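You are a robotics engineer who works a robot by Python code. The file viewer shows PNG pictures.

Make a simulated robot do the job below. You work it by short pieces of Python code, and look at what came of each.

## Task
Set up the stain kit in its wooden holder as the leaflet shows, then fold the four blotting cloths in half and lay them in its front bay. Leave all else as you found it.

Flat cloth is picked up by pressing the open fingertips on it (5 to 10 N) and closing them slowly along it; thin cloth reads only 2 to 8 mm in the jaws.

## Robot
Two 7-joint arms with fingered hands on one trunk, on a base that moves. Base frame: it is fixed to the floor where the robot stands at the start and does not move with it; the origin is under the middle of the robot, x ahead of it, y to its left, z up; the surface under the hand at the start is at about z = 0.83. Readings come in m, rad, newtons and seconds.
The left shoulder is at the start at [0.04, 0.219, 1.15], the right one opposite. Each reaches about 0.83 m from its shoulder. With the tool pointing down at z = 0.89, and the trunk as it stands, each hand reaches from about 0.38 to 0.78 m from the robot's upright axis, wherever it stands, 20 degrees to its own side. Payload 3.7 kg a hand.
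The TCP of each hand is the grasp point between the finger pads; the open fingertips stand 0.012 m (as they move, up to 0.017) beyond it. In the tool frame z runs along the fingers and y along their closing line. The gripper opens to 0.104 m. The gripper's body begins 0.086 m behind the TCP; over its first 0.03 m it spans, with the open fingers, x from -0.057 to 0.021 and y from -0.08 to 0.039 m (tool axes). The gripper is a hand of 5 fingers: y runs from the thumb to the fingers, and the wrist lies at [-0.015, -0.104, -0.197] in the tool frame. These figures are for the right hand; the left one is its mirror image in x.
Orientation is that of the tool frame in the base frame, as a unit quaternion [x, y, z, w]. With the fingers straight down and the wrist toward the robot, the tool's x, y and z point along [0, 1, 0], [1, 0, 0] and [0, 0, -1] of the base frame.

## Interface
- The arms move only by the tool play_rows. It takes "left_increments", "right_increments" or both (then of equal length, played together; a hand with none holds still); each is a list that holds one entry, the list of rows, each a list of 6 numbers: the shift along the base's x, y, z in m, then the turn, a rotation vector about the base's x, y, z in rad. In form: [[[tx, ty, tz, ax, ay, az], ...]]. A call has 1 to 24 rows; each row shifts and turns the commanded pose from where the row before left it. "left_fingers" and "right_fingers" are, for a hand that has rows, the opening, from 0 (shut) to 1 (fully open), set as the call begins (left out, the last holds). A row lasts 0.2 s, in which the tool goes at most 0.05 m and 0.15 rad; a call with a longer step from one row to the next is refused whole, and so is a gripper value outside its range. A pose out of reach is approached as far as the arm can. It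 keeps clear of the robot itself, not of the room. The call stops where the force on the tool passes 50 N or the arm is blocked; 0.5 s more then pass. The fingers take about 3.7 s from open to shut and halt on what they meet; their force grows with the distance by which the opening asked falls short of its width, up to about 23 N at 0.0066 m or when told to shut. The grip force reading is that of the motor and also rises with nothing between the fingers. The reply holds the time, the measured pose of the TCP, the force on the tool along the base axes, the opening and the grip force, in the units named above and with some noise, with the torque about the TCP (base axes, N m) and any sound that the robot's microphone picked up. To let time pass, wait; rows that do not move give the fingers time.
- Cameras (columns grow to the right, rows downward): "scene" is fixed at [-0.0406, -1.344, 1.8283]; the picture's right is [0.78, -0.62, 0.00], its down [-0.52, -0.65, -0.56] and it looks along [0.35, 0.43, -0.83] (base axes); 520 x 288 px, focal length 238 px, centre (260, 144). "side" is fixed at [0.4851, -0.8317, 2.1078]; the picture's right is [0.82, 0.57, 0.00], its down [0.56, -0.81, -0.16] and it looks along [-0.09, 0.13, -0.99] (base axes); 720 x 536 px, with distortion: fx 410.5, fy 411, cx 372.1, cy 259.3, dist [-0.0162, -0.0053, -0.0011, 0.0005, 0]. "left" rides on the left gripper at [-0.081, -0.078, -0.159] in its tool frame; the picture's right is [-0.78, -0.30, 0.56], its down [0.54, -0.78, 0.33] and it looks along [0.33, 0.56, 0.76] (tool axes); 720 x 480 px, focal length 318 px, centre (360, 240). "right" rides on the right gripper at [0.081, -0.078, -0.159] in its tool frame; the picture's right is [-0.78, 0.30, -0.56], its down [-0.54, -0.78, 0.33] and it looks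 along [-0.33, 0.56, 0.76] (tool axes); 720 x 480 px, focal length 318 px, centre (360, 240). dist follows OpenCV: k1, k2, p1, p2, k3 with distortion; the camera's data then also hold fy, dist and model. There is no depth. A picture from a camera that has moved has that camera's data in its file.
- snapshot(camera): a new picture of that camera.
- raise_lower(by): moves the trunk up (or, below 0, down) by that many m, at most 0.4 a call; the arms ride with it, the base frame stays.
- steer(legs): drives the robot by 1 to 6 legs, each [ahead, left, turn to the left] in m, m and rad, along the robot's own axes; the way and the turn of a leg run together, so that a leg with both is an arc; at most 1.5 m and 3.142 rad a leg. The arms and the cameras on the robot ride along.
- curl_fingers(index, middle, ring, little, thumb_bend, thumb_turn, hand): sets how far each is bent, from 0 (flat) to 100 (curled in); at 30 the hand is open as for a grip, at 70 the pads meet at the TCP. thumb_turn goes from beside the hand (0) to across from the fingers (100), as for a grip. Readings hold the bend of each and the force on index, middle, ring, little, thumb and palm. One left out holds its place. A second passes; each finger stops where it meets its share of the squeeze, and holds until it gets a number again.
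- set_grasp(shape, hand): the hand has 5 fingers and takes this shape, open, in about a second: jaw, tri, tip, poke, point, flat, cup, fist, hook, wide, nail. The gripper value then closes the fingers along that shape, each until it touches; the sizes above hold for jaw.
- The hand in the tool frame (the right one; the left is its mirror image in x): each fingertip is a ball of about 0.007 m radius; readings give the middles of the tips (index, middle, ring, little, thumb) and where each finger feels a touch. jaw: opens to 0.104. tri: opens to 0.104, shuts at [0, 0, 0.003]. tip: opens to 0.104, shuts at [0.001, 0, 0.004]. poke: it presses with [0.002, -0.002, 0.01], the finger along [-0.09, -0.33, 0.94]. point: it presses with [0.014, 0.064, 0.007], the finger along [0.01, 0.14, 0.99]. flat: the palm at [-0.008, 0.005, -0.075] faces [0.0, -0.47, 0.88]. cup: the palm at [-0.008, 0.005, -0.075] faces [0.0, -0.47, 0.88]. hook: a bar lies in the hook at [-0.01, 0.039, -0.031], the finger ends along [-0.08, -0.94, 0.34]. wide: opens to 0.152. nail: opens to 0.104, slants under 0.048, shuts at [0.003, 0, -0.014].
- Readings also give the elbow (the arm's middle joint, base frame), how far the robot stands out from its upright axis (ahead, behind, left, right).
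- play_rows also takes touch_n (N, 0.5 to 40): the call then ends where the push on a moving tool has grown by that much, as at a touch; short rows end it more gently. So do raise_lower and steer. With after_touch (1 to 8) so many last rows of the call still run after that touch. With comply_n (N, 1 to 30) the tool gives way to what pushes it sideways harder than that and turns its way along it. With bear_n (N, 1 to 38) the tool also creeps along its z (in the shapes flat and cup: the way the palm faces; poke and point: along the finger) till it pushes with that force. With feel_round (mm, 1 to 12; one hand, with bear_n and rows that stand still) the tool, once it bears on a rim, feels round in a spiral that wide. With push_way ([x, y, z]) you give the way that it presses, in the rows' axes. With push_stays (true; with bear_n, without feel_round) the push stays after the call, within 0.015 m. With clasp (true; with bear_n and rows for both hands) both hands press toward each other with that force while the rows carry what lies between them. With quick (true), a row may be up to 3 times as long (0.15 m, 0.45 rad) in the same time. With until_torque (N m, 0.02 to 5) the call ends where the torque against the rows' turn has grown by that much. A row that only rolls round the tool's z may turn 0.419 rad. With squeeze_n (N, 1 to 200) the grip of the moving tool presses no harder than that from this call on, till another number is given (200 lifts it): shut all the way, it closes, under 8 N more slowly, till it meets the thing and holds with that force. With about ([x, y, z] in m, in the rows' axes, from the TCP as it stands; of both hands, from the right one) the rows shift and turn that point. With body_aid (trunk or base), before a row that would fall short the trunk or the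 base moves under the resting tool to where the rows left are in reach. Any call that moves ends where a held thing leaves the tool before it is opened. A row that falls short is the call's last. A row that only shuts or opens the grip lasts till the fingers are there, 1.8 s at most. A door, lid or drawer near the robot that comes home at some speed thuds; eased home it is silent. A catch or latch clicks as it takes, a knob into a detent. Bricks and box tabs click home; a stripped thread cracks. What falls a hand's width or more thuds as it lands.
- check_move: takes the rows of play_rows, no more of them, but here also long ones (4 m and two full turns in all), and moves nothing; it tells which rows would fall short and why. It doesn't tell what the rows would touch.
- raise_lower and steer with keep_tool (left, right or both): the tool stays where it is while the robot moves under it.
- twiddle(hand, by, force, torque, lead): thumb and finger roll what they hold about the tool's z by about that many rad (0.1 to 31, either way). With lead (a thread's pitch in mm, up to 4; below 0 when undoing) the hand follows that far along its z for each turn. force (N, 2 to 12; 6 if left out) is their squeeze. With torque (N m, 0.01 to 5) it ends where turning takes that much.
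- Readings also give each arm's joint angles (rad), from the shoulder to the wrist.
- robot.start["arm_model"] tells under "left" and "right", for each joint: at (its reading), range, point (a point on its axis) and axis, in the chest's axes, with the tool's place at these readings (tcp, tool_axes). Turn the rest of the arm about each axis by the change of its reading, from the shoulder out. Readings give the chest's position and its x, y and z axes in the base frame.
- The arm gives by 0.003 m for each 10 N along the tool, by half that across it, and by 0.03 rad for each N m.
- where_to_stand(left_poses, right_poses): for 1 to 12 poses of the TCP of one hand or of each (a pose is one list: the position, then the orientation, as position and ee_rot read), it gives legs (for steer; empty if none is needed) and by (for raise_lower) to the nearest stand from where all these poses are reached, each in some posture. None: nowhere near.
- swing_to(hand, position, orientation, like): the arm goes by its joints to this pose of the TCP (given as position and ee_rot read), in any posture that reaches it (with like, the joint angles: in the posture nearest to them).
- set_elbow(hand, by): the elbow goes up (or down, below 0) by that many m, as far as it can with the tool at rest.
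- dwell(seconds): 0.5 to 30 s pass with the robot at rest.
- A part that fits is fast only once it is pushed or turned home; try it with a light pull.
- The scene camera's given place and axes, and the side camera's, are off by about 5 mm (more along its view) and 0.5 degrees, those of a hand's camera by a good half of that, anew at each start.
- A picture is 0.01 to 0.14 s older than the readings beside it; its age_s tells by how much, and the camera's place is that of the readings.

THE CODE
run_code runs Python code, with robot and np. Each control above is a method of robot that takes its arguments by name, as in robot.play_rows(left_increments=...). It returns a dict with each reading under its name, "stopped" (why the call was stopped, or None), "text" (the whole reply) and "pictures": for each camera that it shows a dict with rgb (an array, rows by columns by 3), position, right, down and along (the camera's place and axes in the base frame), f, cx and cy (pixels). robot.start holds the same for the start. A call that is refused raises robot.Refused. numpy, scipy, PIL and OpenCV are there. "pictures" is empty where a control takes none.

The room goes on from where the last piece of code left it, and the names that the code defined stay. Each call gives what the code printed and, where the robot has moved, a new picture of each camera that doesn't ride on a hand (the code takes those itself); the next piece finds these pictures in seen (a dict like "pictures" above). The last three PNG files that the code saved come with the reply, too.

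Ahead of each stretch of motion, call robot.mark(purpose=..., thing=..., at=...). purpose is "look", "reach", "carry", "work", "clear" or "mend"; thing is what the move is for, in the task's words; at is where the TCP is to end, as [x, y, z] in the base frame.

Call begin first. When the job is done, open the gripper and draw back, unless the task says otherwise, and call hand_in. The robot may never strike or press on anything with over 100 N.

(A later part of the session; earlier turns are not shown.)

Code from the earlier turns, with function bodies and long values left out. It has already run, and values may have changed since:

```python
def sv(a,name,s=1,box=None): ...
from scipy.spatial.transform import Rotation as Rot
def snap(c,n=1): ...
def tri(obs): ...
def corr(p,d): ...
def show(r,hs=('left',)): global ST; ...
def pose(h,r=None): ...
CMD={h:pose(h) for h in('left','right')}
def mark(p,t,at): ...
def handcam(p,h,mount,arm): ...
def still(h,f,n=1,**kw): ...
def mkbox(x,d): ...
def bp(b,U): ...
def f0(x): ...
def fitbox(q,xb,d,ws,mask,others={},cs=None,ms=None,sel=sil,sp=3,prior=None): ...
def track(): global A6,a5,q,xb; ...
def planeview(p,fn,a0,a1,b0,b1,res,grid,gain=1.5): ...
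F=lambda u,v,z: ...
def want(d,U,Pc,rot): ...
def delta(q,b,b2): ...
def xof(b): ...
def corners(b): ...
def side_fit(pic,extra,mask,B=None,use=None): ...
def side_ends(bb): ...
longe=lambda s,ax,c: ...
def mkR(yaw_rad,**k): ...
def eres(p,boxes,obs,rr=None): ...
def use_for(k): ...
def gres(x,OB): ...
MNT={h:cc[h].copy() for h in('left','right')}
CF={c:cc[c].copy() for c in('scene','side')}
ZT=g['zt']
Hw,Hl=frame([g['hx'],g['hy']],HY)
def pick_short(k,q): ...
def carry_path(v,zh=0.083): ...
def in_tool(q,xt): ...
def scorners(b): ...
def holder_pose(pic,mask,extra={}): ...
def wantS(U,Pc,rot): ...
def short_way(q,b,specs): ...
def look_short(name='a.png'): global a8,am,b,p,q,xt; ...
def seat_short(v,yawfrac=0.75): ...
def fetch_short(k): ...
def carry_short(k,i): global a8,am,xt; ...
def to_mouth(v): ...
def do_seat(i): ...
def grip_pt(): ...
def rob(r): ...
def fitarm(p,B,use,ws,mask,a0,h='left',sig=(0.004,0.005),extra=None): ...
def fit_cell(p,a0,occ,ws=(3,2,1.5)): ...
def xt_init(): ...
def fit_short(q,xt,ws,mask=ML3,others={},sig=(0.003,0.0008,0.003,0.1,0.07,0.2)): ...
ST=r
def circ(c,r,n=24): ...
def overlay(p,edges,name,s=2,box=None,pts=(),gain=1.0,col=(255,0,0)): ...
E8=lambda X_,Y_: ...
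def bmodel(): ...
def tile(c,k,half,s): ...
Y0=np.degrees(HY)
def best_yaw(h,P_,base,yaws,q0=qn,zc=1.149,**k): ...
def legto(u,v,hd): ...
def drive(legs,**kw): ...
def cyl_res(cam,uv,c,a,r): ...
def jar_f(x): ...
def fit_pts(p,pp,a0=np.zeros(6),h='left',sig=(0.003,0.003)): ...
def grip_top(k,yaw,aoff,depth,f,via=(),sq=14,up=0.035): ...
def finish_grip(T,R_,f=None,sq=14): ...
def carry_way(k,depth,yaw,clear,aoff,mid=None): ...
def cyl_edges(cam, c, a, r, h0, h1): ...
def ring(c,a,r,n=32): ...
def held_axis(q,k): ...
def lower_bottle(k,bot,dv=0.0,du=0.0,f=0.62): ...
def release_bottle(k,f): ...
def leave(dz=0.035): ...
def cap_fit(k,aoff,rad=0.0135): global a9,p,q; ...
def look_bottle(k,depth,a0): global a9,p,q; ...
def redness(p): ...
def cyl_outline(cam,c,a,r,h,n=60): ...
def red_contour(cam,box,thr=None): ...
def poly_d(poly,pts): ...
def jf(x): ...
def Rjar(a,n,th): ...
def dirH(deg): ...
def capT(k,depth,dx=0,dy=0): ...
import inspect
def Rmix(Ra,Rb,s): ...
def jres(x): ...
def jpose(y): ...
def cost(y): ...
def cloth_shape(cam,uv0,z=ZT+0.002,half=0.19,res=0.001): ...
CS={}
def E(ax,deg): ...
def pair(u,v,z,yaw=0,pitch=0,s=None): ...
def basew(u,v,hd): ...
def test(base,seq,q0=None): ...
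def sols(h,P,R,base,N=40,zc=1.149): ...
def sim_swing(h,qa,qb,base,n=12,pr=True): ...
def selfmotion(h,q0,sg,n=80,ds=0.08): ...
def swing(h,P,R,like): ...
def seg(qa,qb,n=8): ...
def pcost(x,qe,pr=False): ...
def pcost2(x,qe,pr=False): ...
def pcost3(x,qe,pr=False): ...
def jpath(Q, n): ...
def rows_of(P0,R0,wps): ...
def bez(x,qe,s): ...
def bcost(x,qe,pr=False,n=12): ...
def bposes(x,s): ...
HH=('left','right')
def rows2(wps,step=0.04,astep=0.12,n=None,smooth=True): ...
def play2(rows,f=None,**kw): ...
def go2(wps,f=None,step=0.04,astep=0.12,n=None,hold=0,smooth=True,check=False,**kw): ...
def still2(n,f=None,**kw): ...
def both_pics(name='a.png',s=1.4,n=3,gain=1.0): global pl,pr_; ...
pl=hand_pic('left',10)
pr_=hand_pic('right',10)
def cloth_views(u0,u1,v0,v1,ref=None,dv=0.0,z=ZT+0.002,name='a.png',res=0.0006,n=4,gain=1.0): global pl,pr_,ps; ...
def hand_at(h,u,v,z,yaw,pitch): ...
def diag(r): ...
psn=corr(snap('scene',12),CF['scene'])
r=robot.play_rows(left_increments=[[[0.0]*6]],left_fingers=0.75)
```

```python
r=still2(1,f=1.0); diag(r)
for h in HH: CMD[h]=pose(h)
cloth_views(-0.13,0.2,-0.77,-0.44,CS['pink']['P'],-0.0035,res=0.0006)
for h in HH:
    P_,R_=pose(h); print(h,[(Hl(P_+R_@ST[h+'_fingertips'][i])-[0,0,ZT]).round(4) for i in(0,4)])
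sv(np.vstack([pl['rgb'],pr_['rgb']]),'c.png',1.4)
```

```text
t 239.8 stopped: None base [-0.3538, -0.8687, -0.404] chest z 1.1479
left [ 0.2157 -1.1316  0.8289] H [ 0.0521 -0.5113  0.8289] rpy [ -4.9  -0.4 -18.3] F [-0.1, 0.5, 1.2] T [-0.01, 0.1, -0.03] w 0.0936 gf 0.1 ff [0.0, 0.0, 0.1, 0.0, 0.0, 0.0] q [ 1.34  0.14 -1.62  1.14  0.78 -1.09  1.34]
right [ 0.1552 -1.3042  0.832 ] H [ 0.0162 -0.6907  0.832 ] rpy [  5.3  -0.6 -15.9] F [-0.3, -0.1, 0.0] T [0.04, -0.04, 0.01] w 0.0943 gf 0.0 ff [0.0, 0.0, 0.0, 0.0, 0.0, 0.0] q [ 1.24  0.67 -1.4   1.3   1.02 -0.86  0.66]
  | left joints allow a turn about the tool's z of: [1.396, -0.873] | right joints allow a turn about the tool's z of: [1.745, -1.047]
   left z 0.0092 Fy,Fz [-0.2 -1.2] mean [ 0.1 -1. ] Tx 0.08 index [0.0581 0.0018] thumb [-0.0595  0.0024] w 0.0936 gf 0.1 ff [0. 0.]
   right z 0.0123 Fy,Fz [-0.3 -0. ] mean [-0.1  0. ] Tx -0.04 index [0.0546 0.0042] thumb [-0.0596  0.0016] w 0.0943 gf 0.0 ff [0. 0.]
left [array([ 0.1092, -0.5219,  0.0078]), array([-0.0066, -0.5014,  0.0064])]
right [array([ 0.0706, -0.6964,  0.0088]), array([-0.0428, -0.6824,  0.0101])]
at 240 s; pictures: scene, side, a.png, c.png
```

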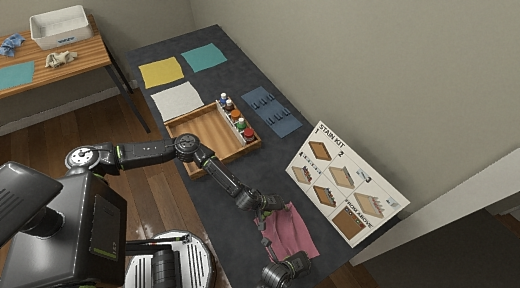

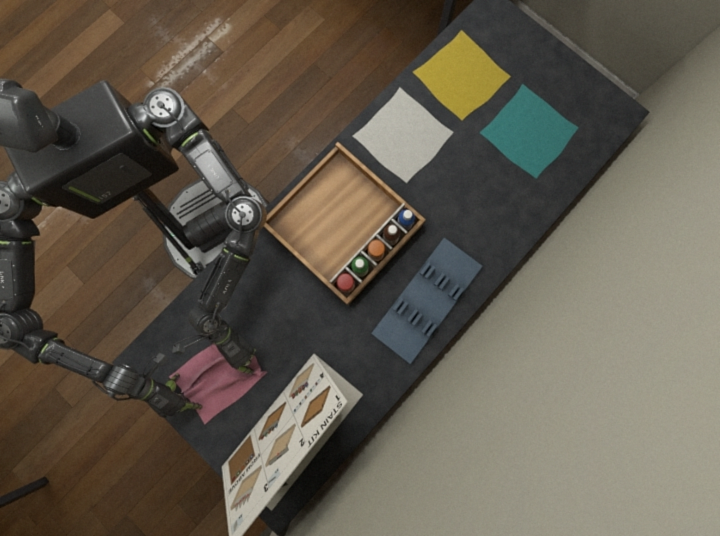

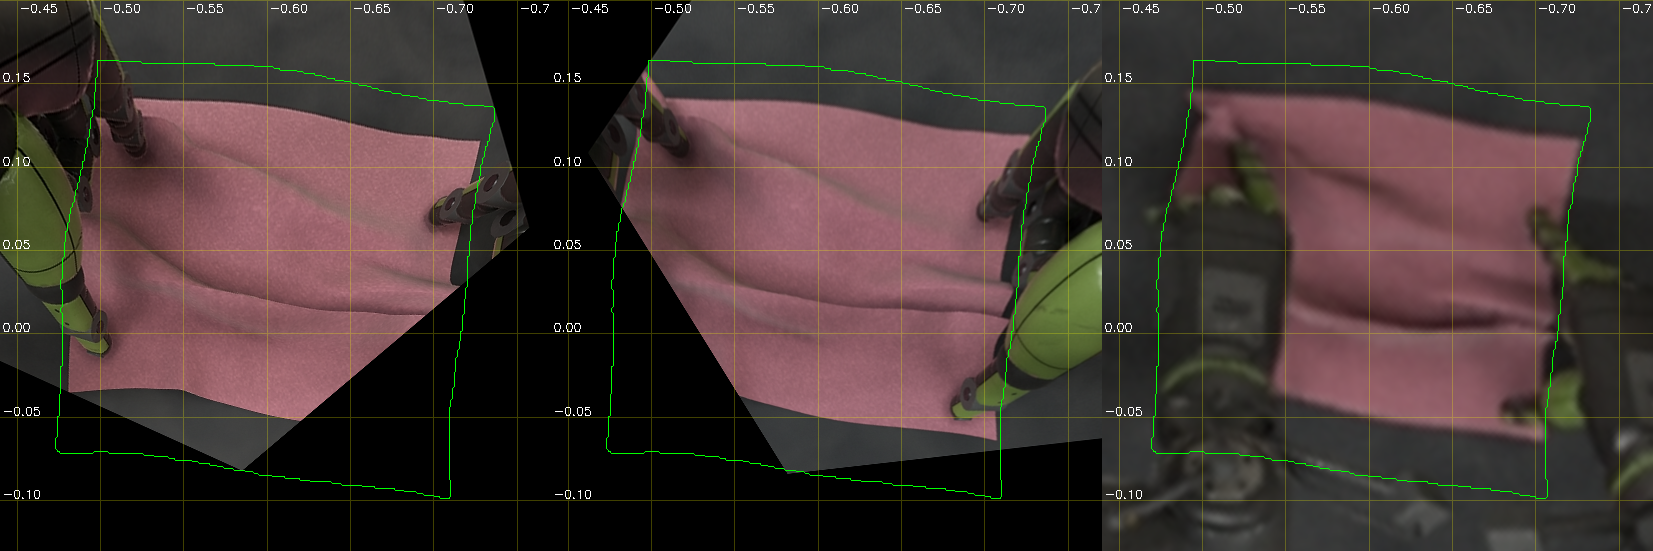

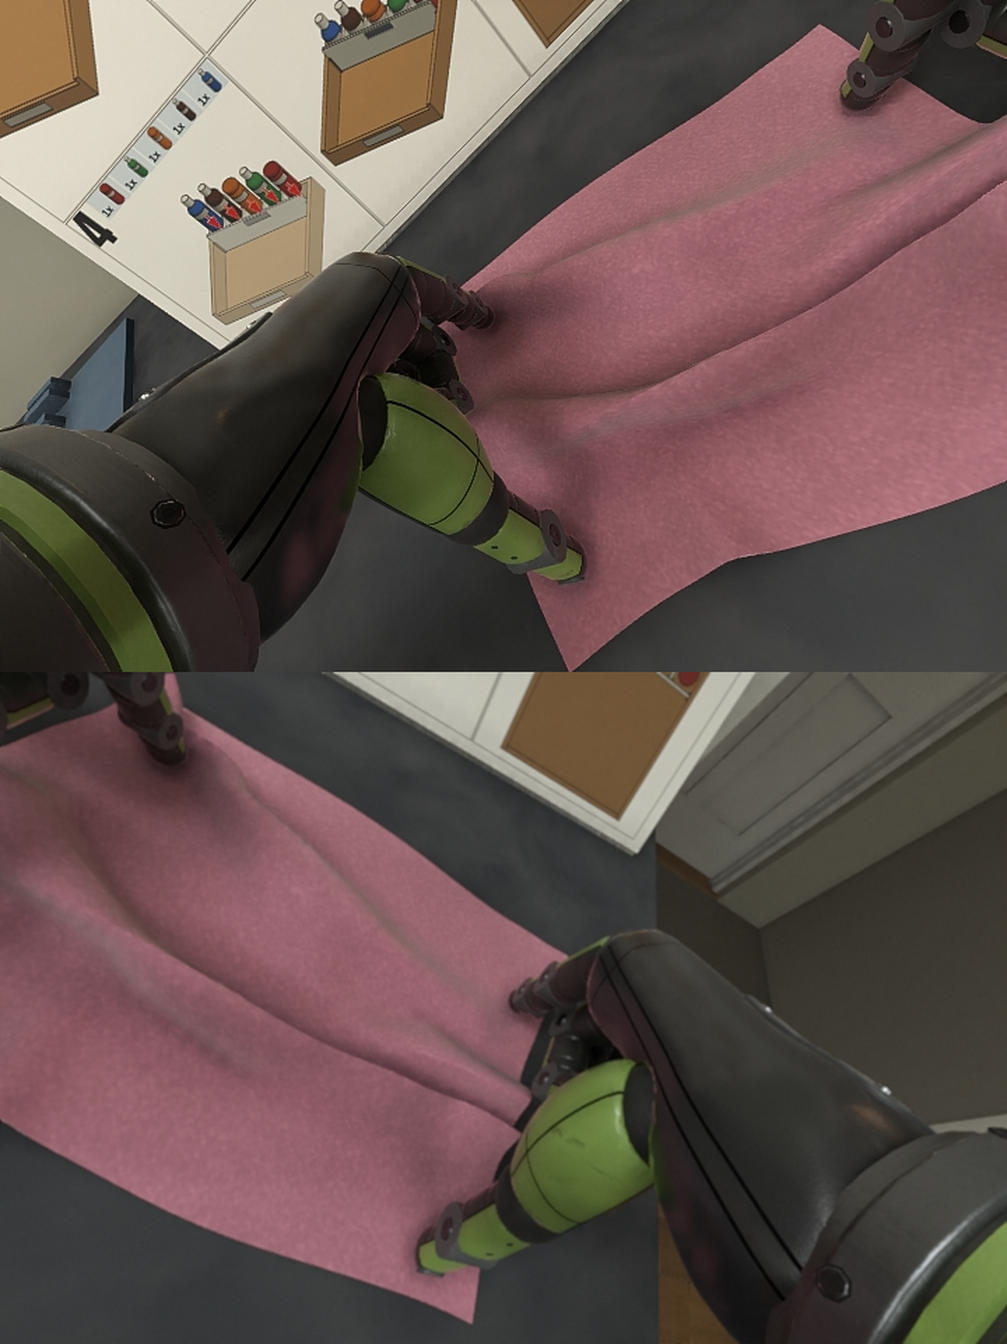

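```python
rows={}
for h,dd,dvv in(('left',0.085,0.004),('right',0.072,-0.004)):
    P_,R_=CMD[h]; tip=np.array(ST[h+'_fingertips'][4]); X=P_+R_@tip; ax=E('z',Y0-8)[:,1]; wp=[]
    for a_ in(4,8,12):
        Rn=Rot.from_rotvec(-ax*np.radians(a_)).as_matrix()@R_; wp.append((X-Rn@tip,Rn))
    wp.append(wp[-1]); d=E('z',Y0-7)@[-dd,dvv,0]
    for s in(0.1,0.3,0.52,0.74,0.92,1.0): wp.append((wp[2][0]+d*s,wp[2][1]))
    rows[h]=rows_of(P_,R_,wp)
print(robot.check_move(**{h+'_increments':[rows[h]] for h in HH})['text'])
r=play2(rows,bear_n=3.5); diag(r)
for h in HH: CMD[h]=pose(h)
cloth_views(-0.17,0.16,-0.76,-0.43,None,res=0.0006)
for h in HH:
    P_,R_=pose(h); print(h,[(Hl(P_+R_@ST[h+'_fingertips'][i])-[0,0,ZT]).round(4) for i in(0,4)])
sv(np.vstack([pl['rgb'],pr_['rgb']]),'c.png',1.4)
```

```text
every row is in reach
left fingertips at the last pose, as now bent (base frame): [[0.186, -1.123, 0.852], [0.123, -1.089, 0.886], [0.124, -1.071, 0.892], [0.126, -1.059, 0.897], [0.078, -1.087, 0.826]]
right fingertips at the last pose, as now bent (base frame): [[0.135, -1.303, 0.853], [0.065, -1.298, 0.888], [0.057, -1.313, 0.894], [0.051, -1.323, 0.9], [0.027, -1.273, 0.831]]
t 244.7 stopped: None base [-0.3538, -0.8686, -0.404] chest z 1.1481
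left [ 0.137  -1.106   0.8395] H [-0.0294 -0.4969  0.8395] rpy [ -5.  -12.2 -18.2] F [5.4, -0.1, 13.3] T [0.24, 0.64, -0.12] w 0.0947 gf 0.1 ff [0.1, 0.1, 0.1, 0.1, 1.0, 0.1] q [ 1.28  0.25 -1.66  1.65  0.4  -1.37  1.7 ]
right [ 0.088  -1.2877  0.8424] H [-0.0527 -0.6837  0.8424] rpy [  5.3 -12.4 -15.8] F [5.4, -1.4, 8.8] T [0.16, 0.28, -0.01] w 0.0895 gf 0.1 ff [0.0, 0.1, 0.0, 0.0, 0.3, 0.0] q [ 1.05  0.94 -1.32  1.78  0.6  -0.79  1.01]
  | left joints allow a turn about the tool's z of: [1.396, -2.094] | right joints allow a turn about the tool's z of: [2.618, -0.349]
   left z 0.0198 Fy,Fz [  7.8 -12. ] mean [  7.8 -12. ] Tx 0.68 index [0.0581 0.0018] thumb [-0.0575  0.0007] w 0.0947 gf 0.1 ff [0.1 1. ]
   right z 0.0227 Fy,Fz [ 7.3 -7.4] mean [ 7.3 -7.4] Tx 0.29 index [0.056  0.0025] thumb [-0.0498  0.0018] w 0.0895 gf 0.1 ff [0.  0.3]
left [array([ 0.0268, -0.5072,  0.0303]), array([-0.0845, -0.4866,  0.007 ])]
right [array([ 0.0021, -0.6908,  0.0323]), array([-0.1002, -0.6748,  0.0105])]
at 245 s; pictures: scene, side, a.png, c.png
```

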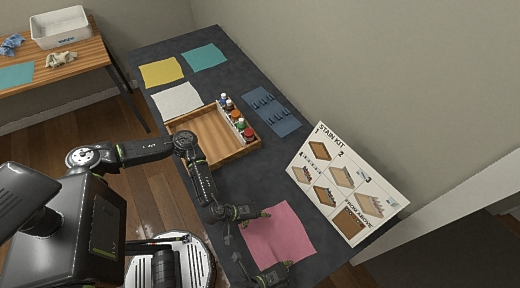

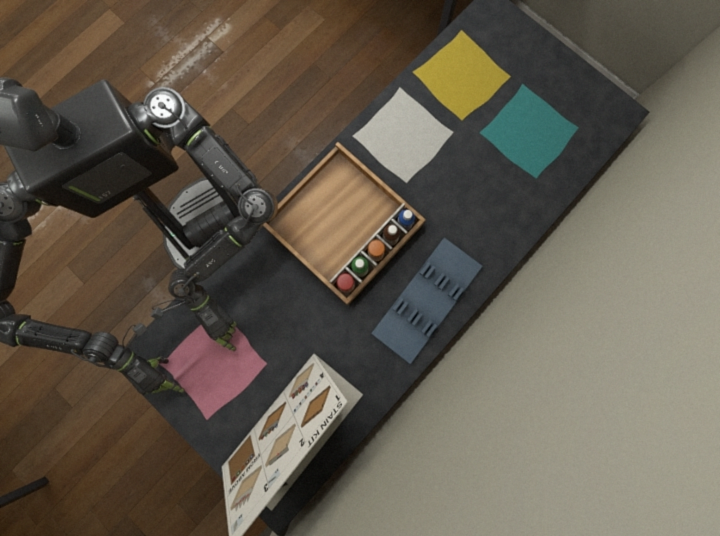

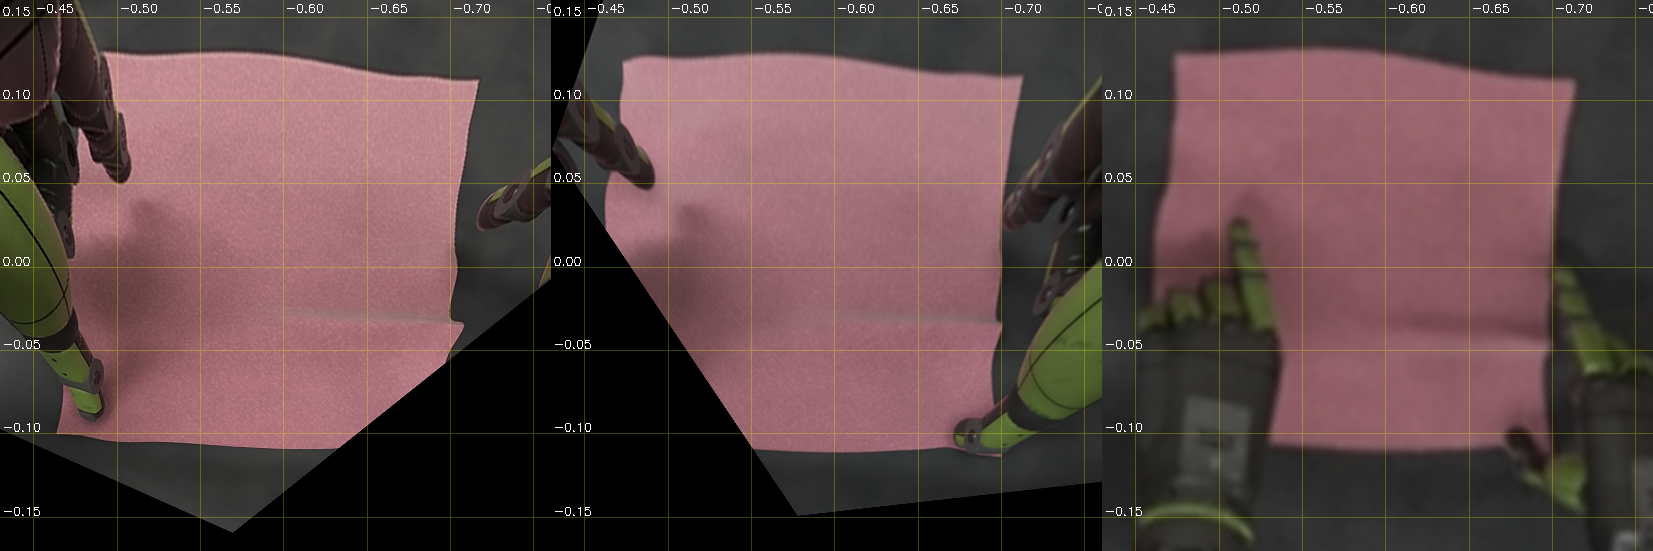

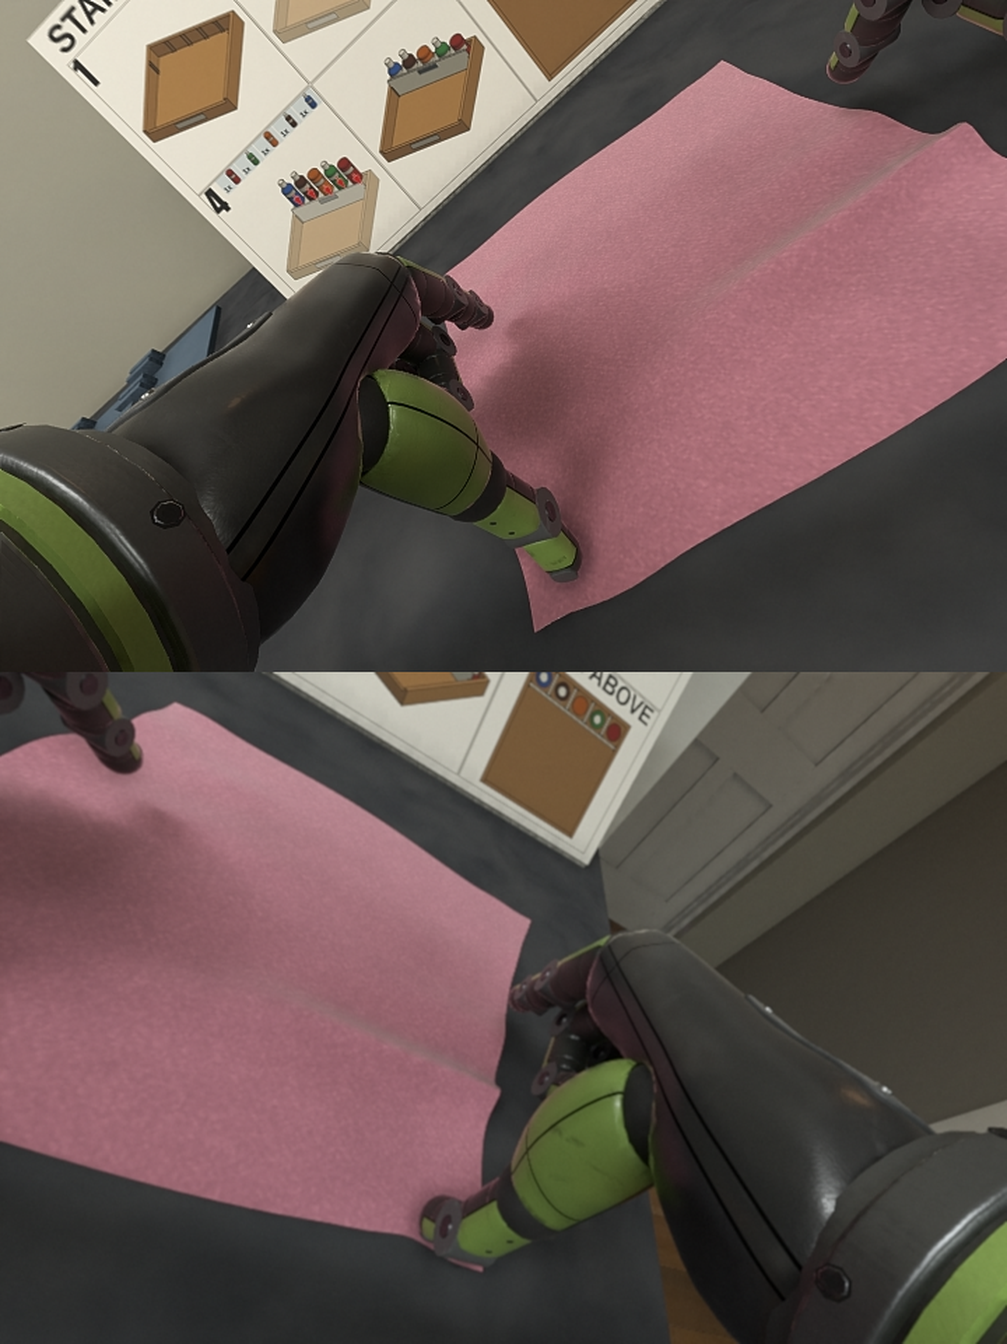

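```python
up={h:(CMD[h][0]+[0.003,0,0.016],CMD[h][1]) for h in HH}
def two(uL,vL,uR,vR,z,yaw,pitch,dzR=0.003): return {'left':hand_at('left',uL,vL,z,yaw,pitch),'right':hand_at('right',uR,vR,z+dzR,yaw,pitch)}
PP2=(0.020,-0.487,-0.001,-0.676)
W=[up,two(*PP2,0.036,-4,0.3),two(*PP2,0.017,-4,0.3)]
t=robot.check_move(**{h+'_increments':[rows2(W)[h]] for h in HH})['text']; print(t)
assert t.startswith('every')
mark('reach','pink blotting cloth',W[-1]['left'][0])
r=go2(W,f=0.41,n=10,hold=1); diag(r)
r=still2(6,bear_n=7); diag(r)
both_pics()
```

```text
every row is in reach
left fingertips at the last pose, as now bent (base frame): [[0.24, -1.116, 0.828], [0.183, -1.09, 0.877], [0.183, -1.072, 0.883], [0.184, -1.061, 0.888], [0.127, -1.09, 0.828]]
right fingertips at the last pose, as now bent (base frame): [[0.192, -1.299, 0.83], [0.13, -1.3, 0.878], [0.123, -1.316, 0.885], [0.12, -1.327, 0.891], [0.089, -1.277, 0.83]]
t 249.7 stopped: None base [-0.3538, -0.8687, -0.404] chest z 1.1487
left [ 0.1835 -1.1028  0.8312] H [ 0.0162 -0.4873  0.8312] rpy [ -4.6  -0.8 -13.3] F [0.4, 0.2, 2.7] T [-0.01, 0.1, -0.01] w 0.0418 gf 0.1 ff [0.0, 0.0, 0.0, 0.1, 0.0, 0.0] q [ 1.3   0.22 -1.57  1.38  0.66 -1.28  1.51]
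right [ 0.1365 -1.2875  0.8332] H [-0.0047 -0.6767  0.8332] rpy [  4.8  -0.4 -11.1] F [-0.8, -0.7, 2.0] T [0.05, -0.02, 0.01] w 0.0414 gf 0.1 ff [0.0, 0.0, 0.0, 0.0, 0.1, 0.0] q [ 1.2   0.71 -1.36  1.4   1.02 -0.88  0.61]
  | left joints allow a turn about the tool's z of: [1.92, -1.222] | right joints allow a turn about the tool's z of: [1.92, -1.222]
   left z 0.0115 Fy,Fz [ 0.4 -2.7] mean [ 0.4 -2.7] Tx 0.08 index [0.028 0.004] thumb [-0.0286  0.0031] w 0.0418 gf 0.1 ff [0. 0.]
   right z 0.0135 Fy,Fz [-0.6 -2.1] mean [-0.6 -2.1] Tx -0.02 index [0.0272 0.0049] thumb [-0.0307  0.0036] w 0.0414 gf 0.1 ff [0.  0.1]
t 251.1 stopped: None base [-0.3538, -0.8687, -0.404] chest z 1.1486
left [ 0.1843 -1.1032  0.8314] H [ 0.017  -0.4876  0.8314] rpy [ -4.6  -0.5 -13.4] F [-0.5, 0.4, 7.7] T [0.03, 0.19, 0.0] w 0.0418 gf 0.0 ff [0.0, 0.0, 0.0, 0.0, 0.0, 0.0] q [ 1.3   0.22 -1.57  1.36  0.67 -1.27  1.5 ]
right [ 0.1372 -1.2874  0.8331] H [-0.004  -0.6765  0.8331] rpy [  4.9  -0.3 -11.2] F [-1.9, -0.3, 7.3] T [0.08, 0.12, -0.03] w 0.0425 gf 0.1 ff [0.1, 0.0, 0.0, 0.0, 0.0, 0.1] q [ 1.2   0.7  -1.36  1.4   1.02 -0.87  0.6 ]
  | left joints allow a turn about the tool's z of: [1.92, -1.222] | right joints allow a turn about the tool's z of: [1.92, -1.222]
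   left z 0.0117 Fy,Fz [-0.5 -7.7] mean [-0.6 -6.2] Tx 0.18 index [0.028 0.004] thumb [-0.0289  0.0042] w 0.0418 gf 0.0 ff [0. 0.]
   right z 0.0134 Fy,Fz [-1.8 -7.3] mean [-1.2 -6.1] Tx 0.12 index [0.0272 0.0049] thumb [-0.0307  0.0036] w 0.0425 gf 0.1 ff [0.1 0. ]
at 251 s; pictures: scene, side, a.png
```

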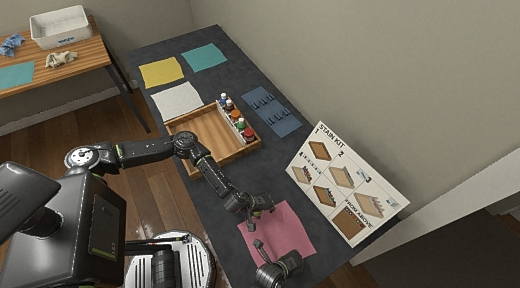

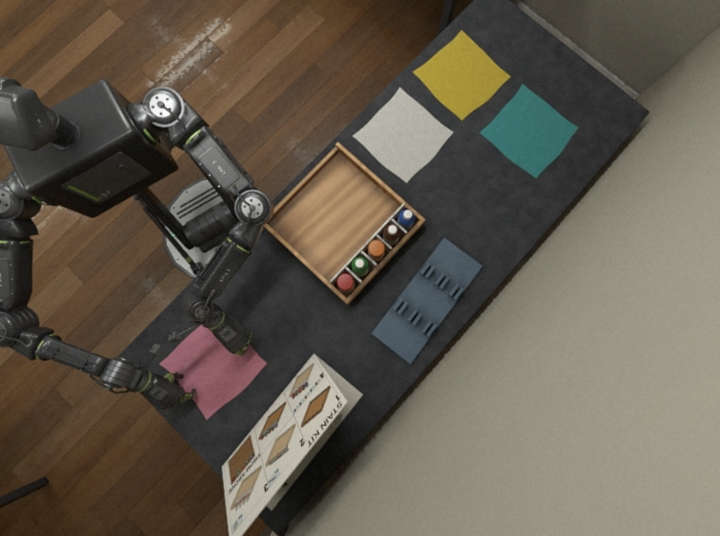

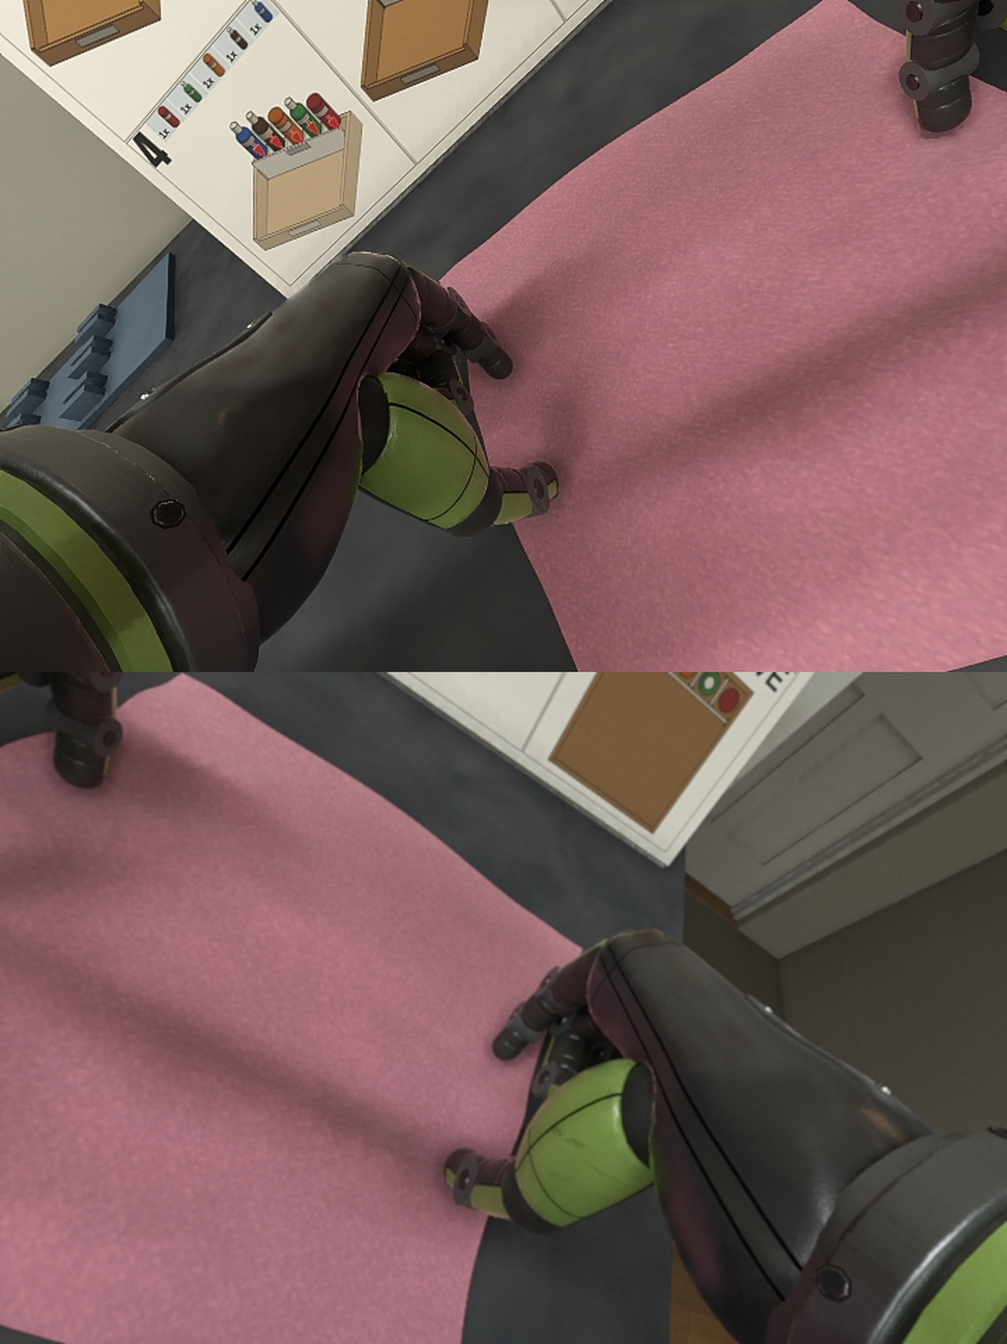

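```python
def trim(dp,n=3,bear=7):
    rows={}
    for h in HH:
        ax=pose(h)[1][:,0].copy(); ax[2]=0; ax/=np.linalg.norm(ax)
        rows[h]=[[0.0,0.0,0.0]+[float(v) for v in -ax*np.radians(dp[h])]]+[[0.0]*6]*(n-1)
    r=play2(rows,bear_n=bear); diag(r)
    for h in HH: CMD[h]=pose(h)
    return r
r=trim({'left':-1.6,'right':-1.1})
```

```text
t 252.2 stopped: None base [-0.3538, -0.8687, -0.404] chest z 1.1486
left [ 0.1849 -1.1034  0.8304] H [ 0.0176 -0.4877  0.8304] rpy [ -4.8   0.2 -13.4] F [-0.2, 0.5, 6.3] T [-0.09, -0.15, -0.02] w 0.0437 gf 0.0 ff [0.0, 0.0, 0.0, 0.1, 0.0, 0.1] q [ 1.29  0.22 -1.56  1.35  0.68 -1.27  1.48]
right [ 0.1372 -1.2876  0.8329] H [-0.0039 -0.6767  0.8329] rpy [  5.    0.3 -11.4] F [-1.5, -1.1, 6.6] T [0.04, -0.06, 0.02] w 0.0429 gf 0.1 ff [0.0, 0.1, 0.0, 0.0, 0.0, 0.1] q [ 1.2   0.7  -1.36  1.38  1.03 -0.88  0.59]
  | left joints allow a turn about the tool's z of: [1.92, -1.222] | right joints allow a turn about the tool's z of: [1.92, -1.222]
   left z 0.0107 Fy,Fz [-0.3 -6.3] mean [-0.5 -5.9] Tx -0.18 index [0.028 0.004] thumb [-0.0296  0.0025] w 0.0437 gf 0.0 ff [0. 0.]
   right z 0.0132 Fy,Fz [-1.3 -6.7] mean [-1.7 -6.7] Tx -0.06 index [0.0272 0.0049] thumb [-0.0289  0.0029] w 0.0429 gf 0.1 ff [0. 0.]
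at 252 s; pictures: scene, side
```

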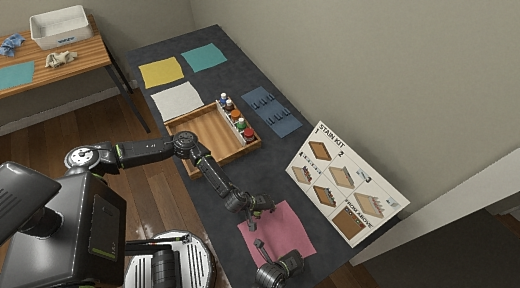

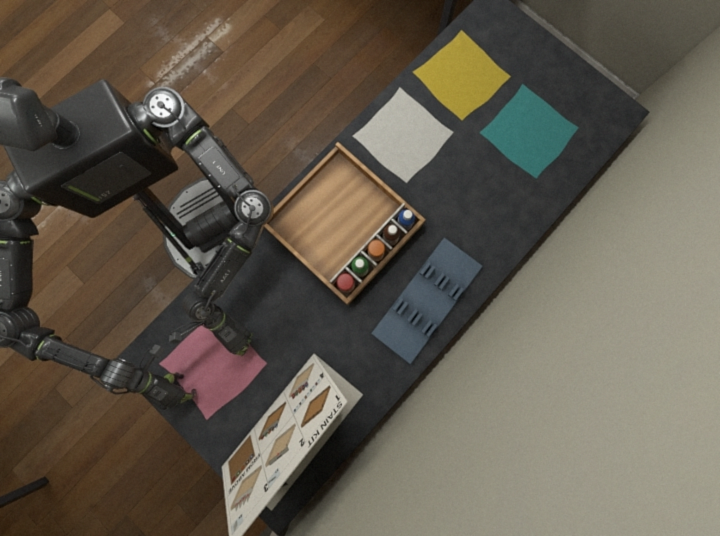

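```python
mark('work','pink blotting cloth',CMD['left'][0])
rows={}
for h,dp in(('left',0.7),('right',0.3)):
    ax=pose(h)[1][:,0].copy(); ax[2]=0; ax/=np.linalg.norm(ax)
    rows[h]=[[0.0,0.0,0.0]+[float(v) for v in -ax*np.radians(dp)]]+[[0.0]*6]*9
r=play2(rows,f=0.0,bear_n=8,squeeze_n=200); diag(r)
for h in HH: CMD[h]=pose(h)
cloth_views(-0.17,0.16,-0.76,-0.43,None,res=0.0006,n=1)
sv(np.vstack([pl['rgb'],pr_['rgb']]),'c.png',1.4)
```

```text
t 254.7 stopped: None base [-0.3538, -0.8687, -0.404] chest z 1.1487
left [ 0.184  -1.1039  0.8293] H [ 0.0168 -0.4883  0.8293] rpy [ -4.8   0.  -13.5] F [-1.8, 1.3, 9.7] T [0.03, 0.11, -0.02] w 0.0085 gf 22.9 ff [0.0, 0.1, 0.0, 0.1, 0.0, 0.0] q [ 1.29  0.22 -1.56  1.35  0.68 -1.26  1.49]
right [ 0.1375 -1.2876  0.8313] H [-0.0036 -0.6767  0.8313] rpy [  5.    0.1 -11.4] F [0.5, -2.1, 9.2] T [0.06, -0.06, 0.0] w 0.0152 gf 22.6 ff [0.0, 0.0, 0.1, 0.1, 0.1, 0.0] q [ 1.2   0.7  -1.36  1.38  1.03 -0.88  0.59]
  | left joints allow a turn about the tool's z of: [1.92, -1.222] | right joints allow a turn about the tool's z of: [1.92, -1.222]
   left z 0.0096 Fy,Fz [-2.1 -9.7] mean [-1.5 -7.5] Tx 0.1 index [0.0049 0.0019] thumb [-0.0084  0.0003] w 0.0085 gf 22.9 ff [0. 0.]
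   right z 0.0116 Fy,Fz [ 0.9 -9.3] mean [ 1.2 -6.9] Tx -0.06 index [0.0105 0.0014] thumb [-0.0017 -0.0009] w 0.0152 gf 22.6 ff [0.  0.1]
at 255 s; pictures: scene, side, a.png, c.png
```

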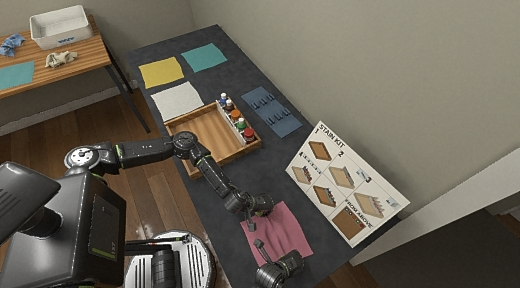

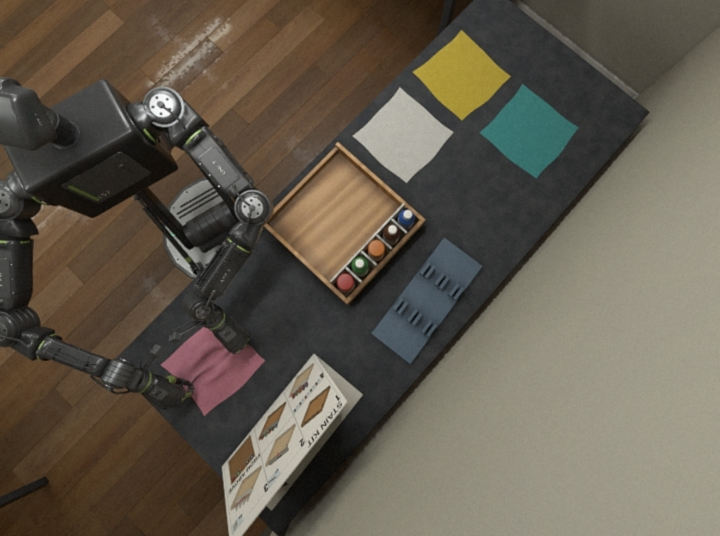

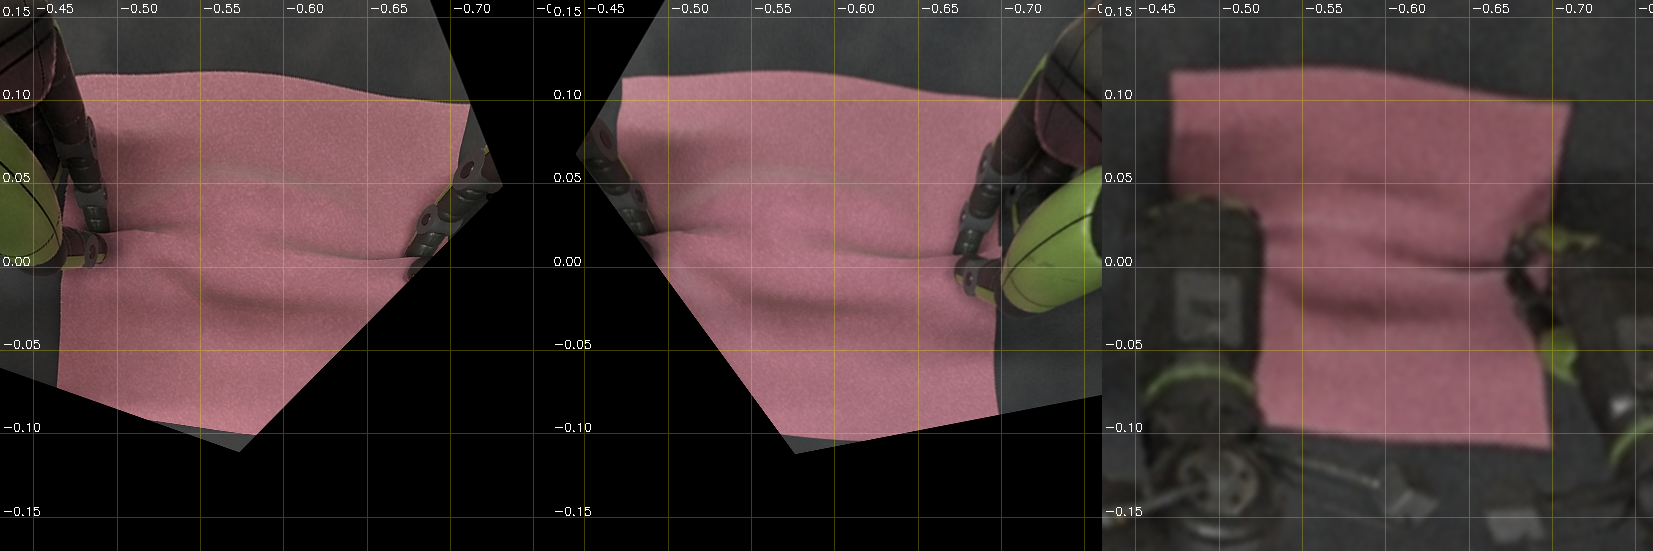

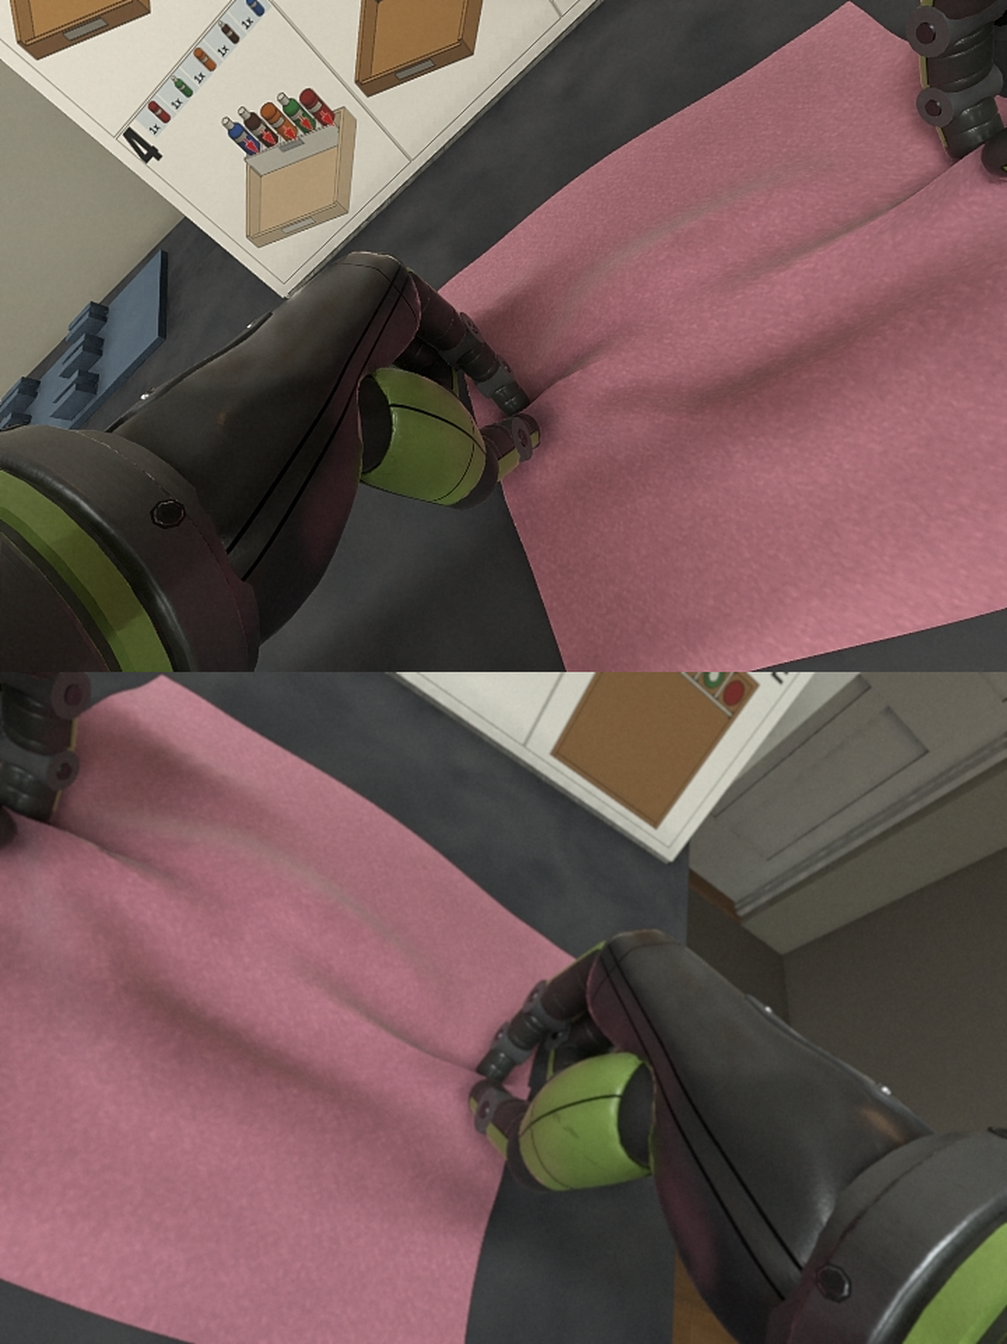

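```python
mark('work','pink blotting cloth',CMD['left'][0]+[0,0,0.16])
rows={h:[[0,0,dz,0,0,0] for dz in(0.004,0.006,0.008,0.012,0.016,0.02,0.02,0.02,0.02,0.02,0.014,0.008)] for h in HH}
rows={h:[[float(v) for v in r_] for r_ in rows[h]] for h in HH}
r=play2(rows,squeeze_n=14); diag(r)
for h in HH: CMD[h]=pose(h)
both_pics(n=1)
```

```text
t 257.8 stopped: None base [-0.3538, -0.8687, -0.404] chest z 1.1481
left [ 0.1836 -1.1033  0.9923] H [ 0.0163 -0.4878  0.9923] rpy [ -4.8   0.2 -13.4] F [0.2, 0.4, -0.5] T [-0.08, 0.0, -0.04] w 0.0052 gf 14.1 ff [0.0, 0.1, 0.0, 0.0, 0.0, 0.0] q [ 1.54  0.23 -1.39  1.44  0.9  -1.52  1.37]
right [ 0.1369 -1.2868  0.9928] H [-0.0044 -0.676   0.9928] rpy [  4.8   0.4 -11. ] F [0.1, -0.2, -0.1] T [0.04, 0.0, 0.01] w 0.0118 gf 14.6 ff [0.0, 0.0, 0.0, 0.0, 0.0, 0.1] q [ 1.46  0.73 -1.26  1.47  1.21 -1.2   0.55]
  | left joints allow a turn about the tool's z of: [2.094, -1.222] | right joints allow a turn about the tool's z of: [2.094, -1.396]
   left z 0.1726 Fy,Fz [0.1 0.5] mean [0.1 0.5] Tx -0.03 index [0.0052 0.0024] thumb [-0.008  0.002] w 0.0052 gf 14.1 ff [0. 0.]
   right z 0.1731 Fy,Fz [0.1 0.1] mean [0.1 0.1] Tx -0.0 index [0.0118 0.0032] thumb [-0.001  -0.0001] w 0.0118 gf 14.6 ff [0. 0.]
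at 258 s; pictures: scene, side, a.png
```

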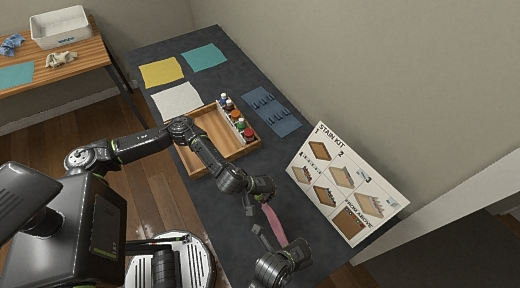

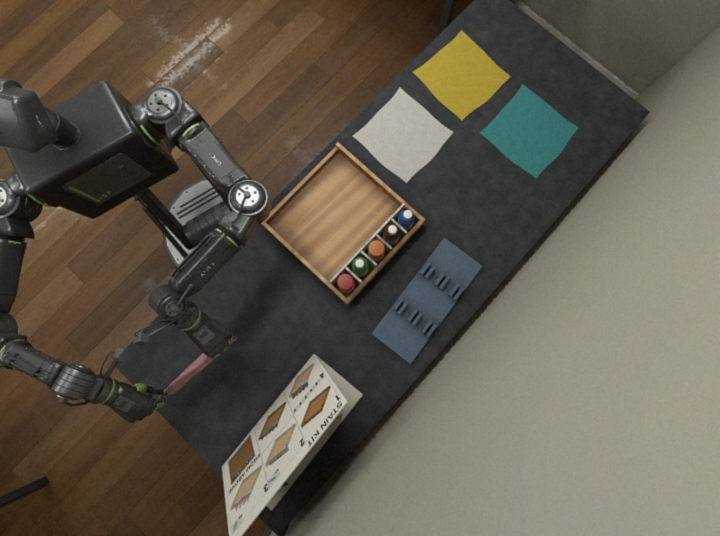

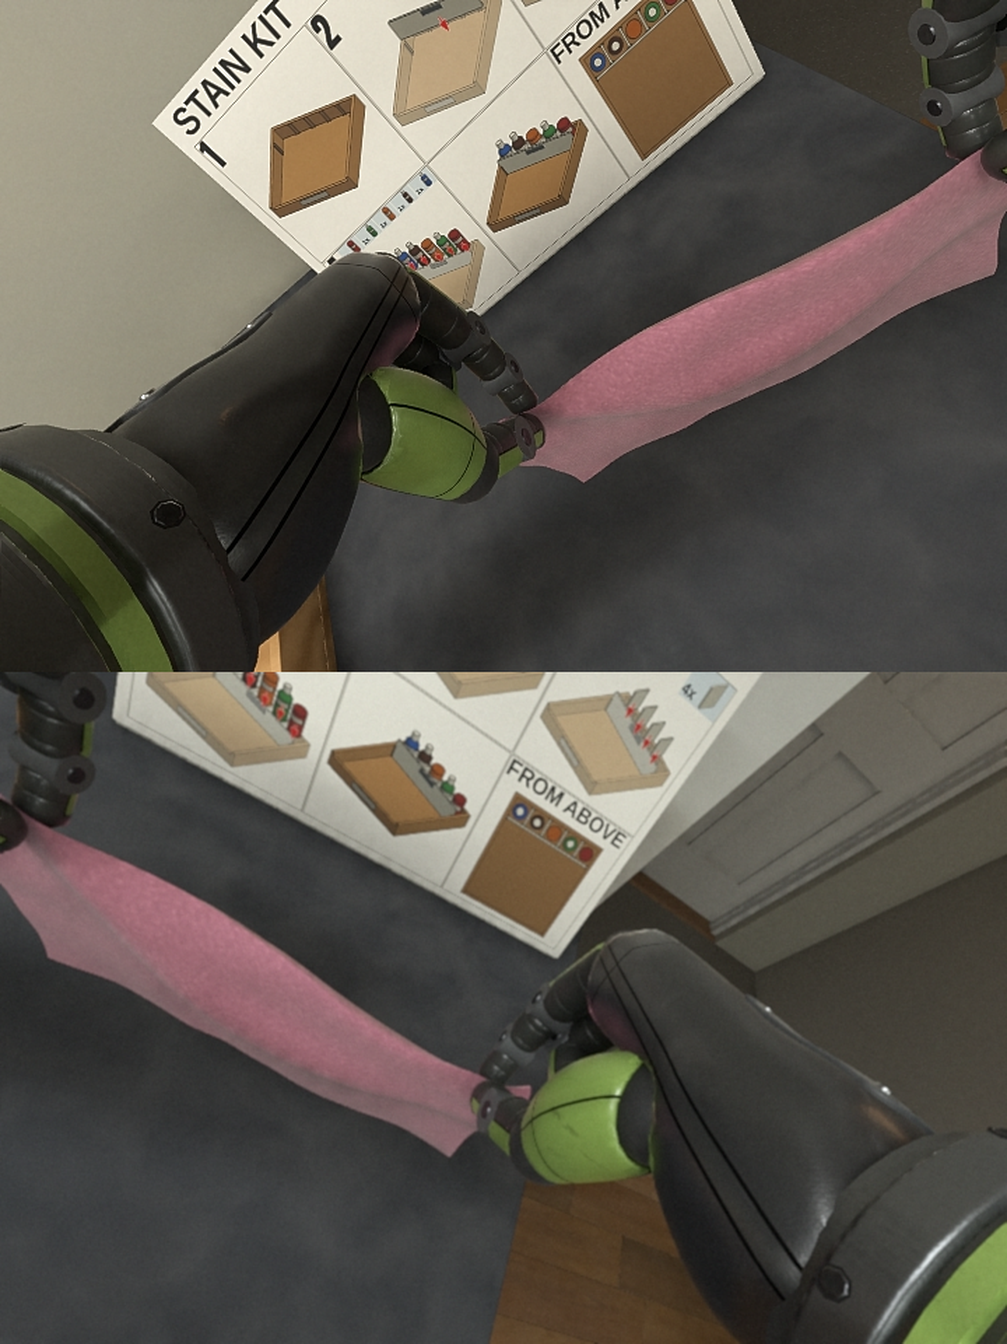

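```python
ql_=handcam(pl,'left',MNT['left'],np.zeros(6)); qr_=handcam(pr_,'right',MNT['right'],np.zeros(6))
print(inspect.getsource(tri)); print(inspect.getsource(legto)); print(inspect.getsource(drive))
for a_,b_ in(((583,481),(48,957-672)),((995,273),(450,1155-672))):
    X=tri([(ql_,np.array(a_)/1.4),(qr_,np.array(b_)/1.4)]); print(X)
```

```text
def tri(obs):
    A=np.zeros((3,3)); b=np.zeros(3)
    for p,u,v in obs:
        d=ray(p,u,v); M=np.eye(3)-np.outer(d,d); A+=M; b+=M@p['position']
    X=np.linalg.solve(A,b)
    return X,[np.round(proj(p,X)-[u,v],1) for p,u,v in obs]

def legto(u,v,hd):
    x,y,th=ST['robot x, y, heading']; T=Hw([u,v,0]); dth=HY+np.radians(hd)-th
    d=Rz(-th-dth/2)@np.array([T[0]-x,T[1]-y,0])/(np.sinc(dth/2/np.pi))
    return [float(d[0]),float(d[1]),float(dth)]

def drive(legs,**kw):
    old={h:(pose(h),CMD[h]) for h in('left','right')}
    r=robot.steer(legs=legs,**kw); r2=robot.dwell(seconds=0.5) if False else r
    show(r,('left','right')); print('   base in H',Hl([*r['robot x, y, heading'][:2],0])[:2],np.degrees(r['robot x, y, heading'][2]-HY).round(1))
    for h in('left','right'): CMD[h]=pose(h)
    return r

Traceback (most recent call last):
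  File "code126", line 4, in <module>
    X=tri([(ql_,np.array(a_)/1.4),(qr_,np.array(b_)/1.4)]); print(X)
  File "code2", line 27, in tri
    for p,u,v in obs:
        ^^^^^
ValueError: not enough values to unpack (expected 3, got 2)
at 258 s; pictures: none, as the robot has not moved
```

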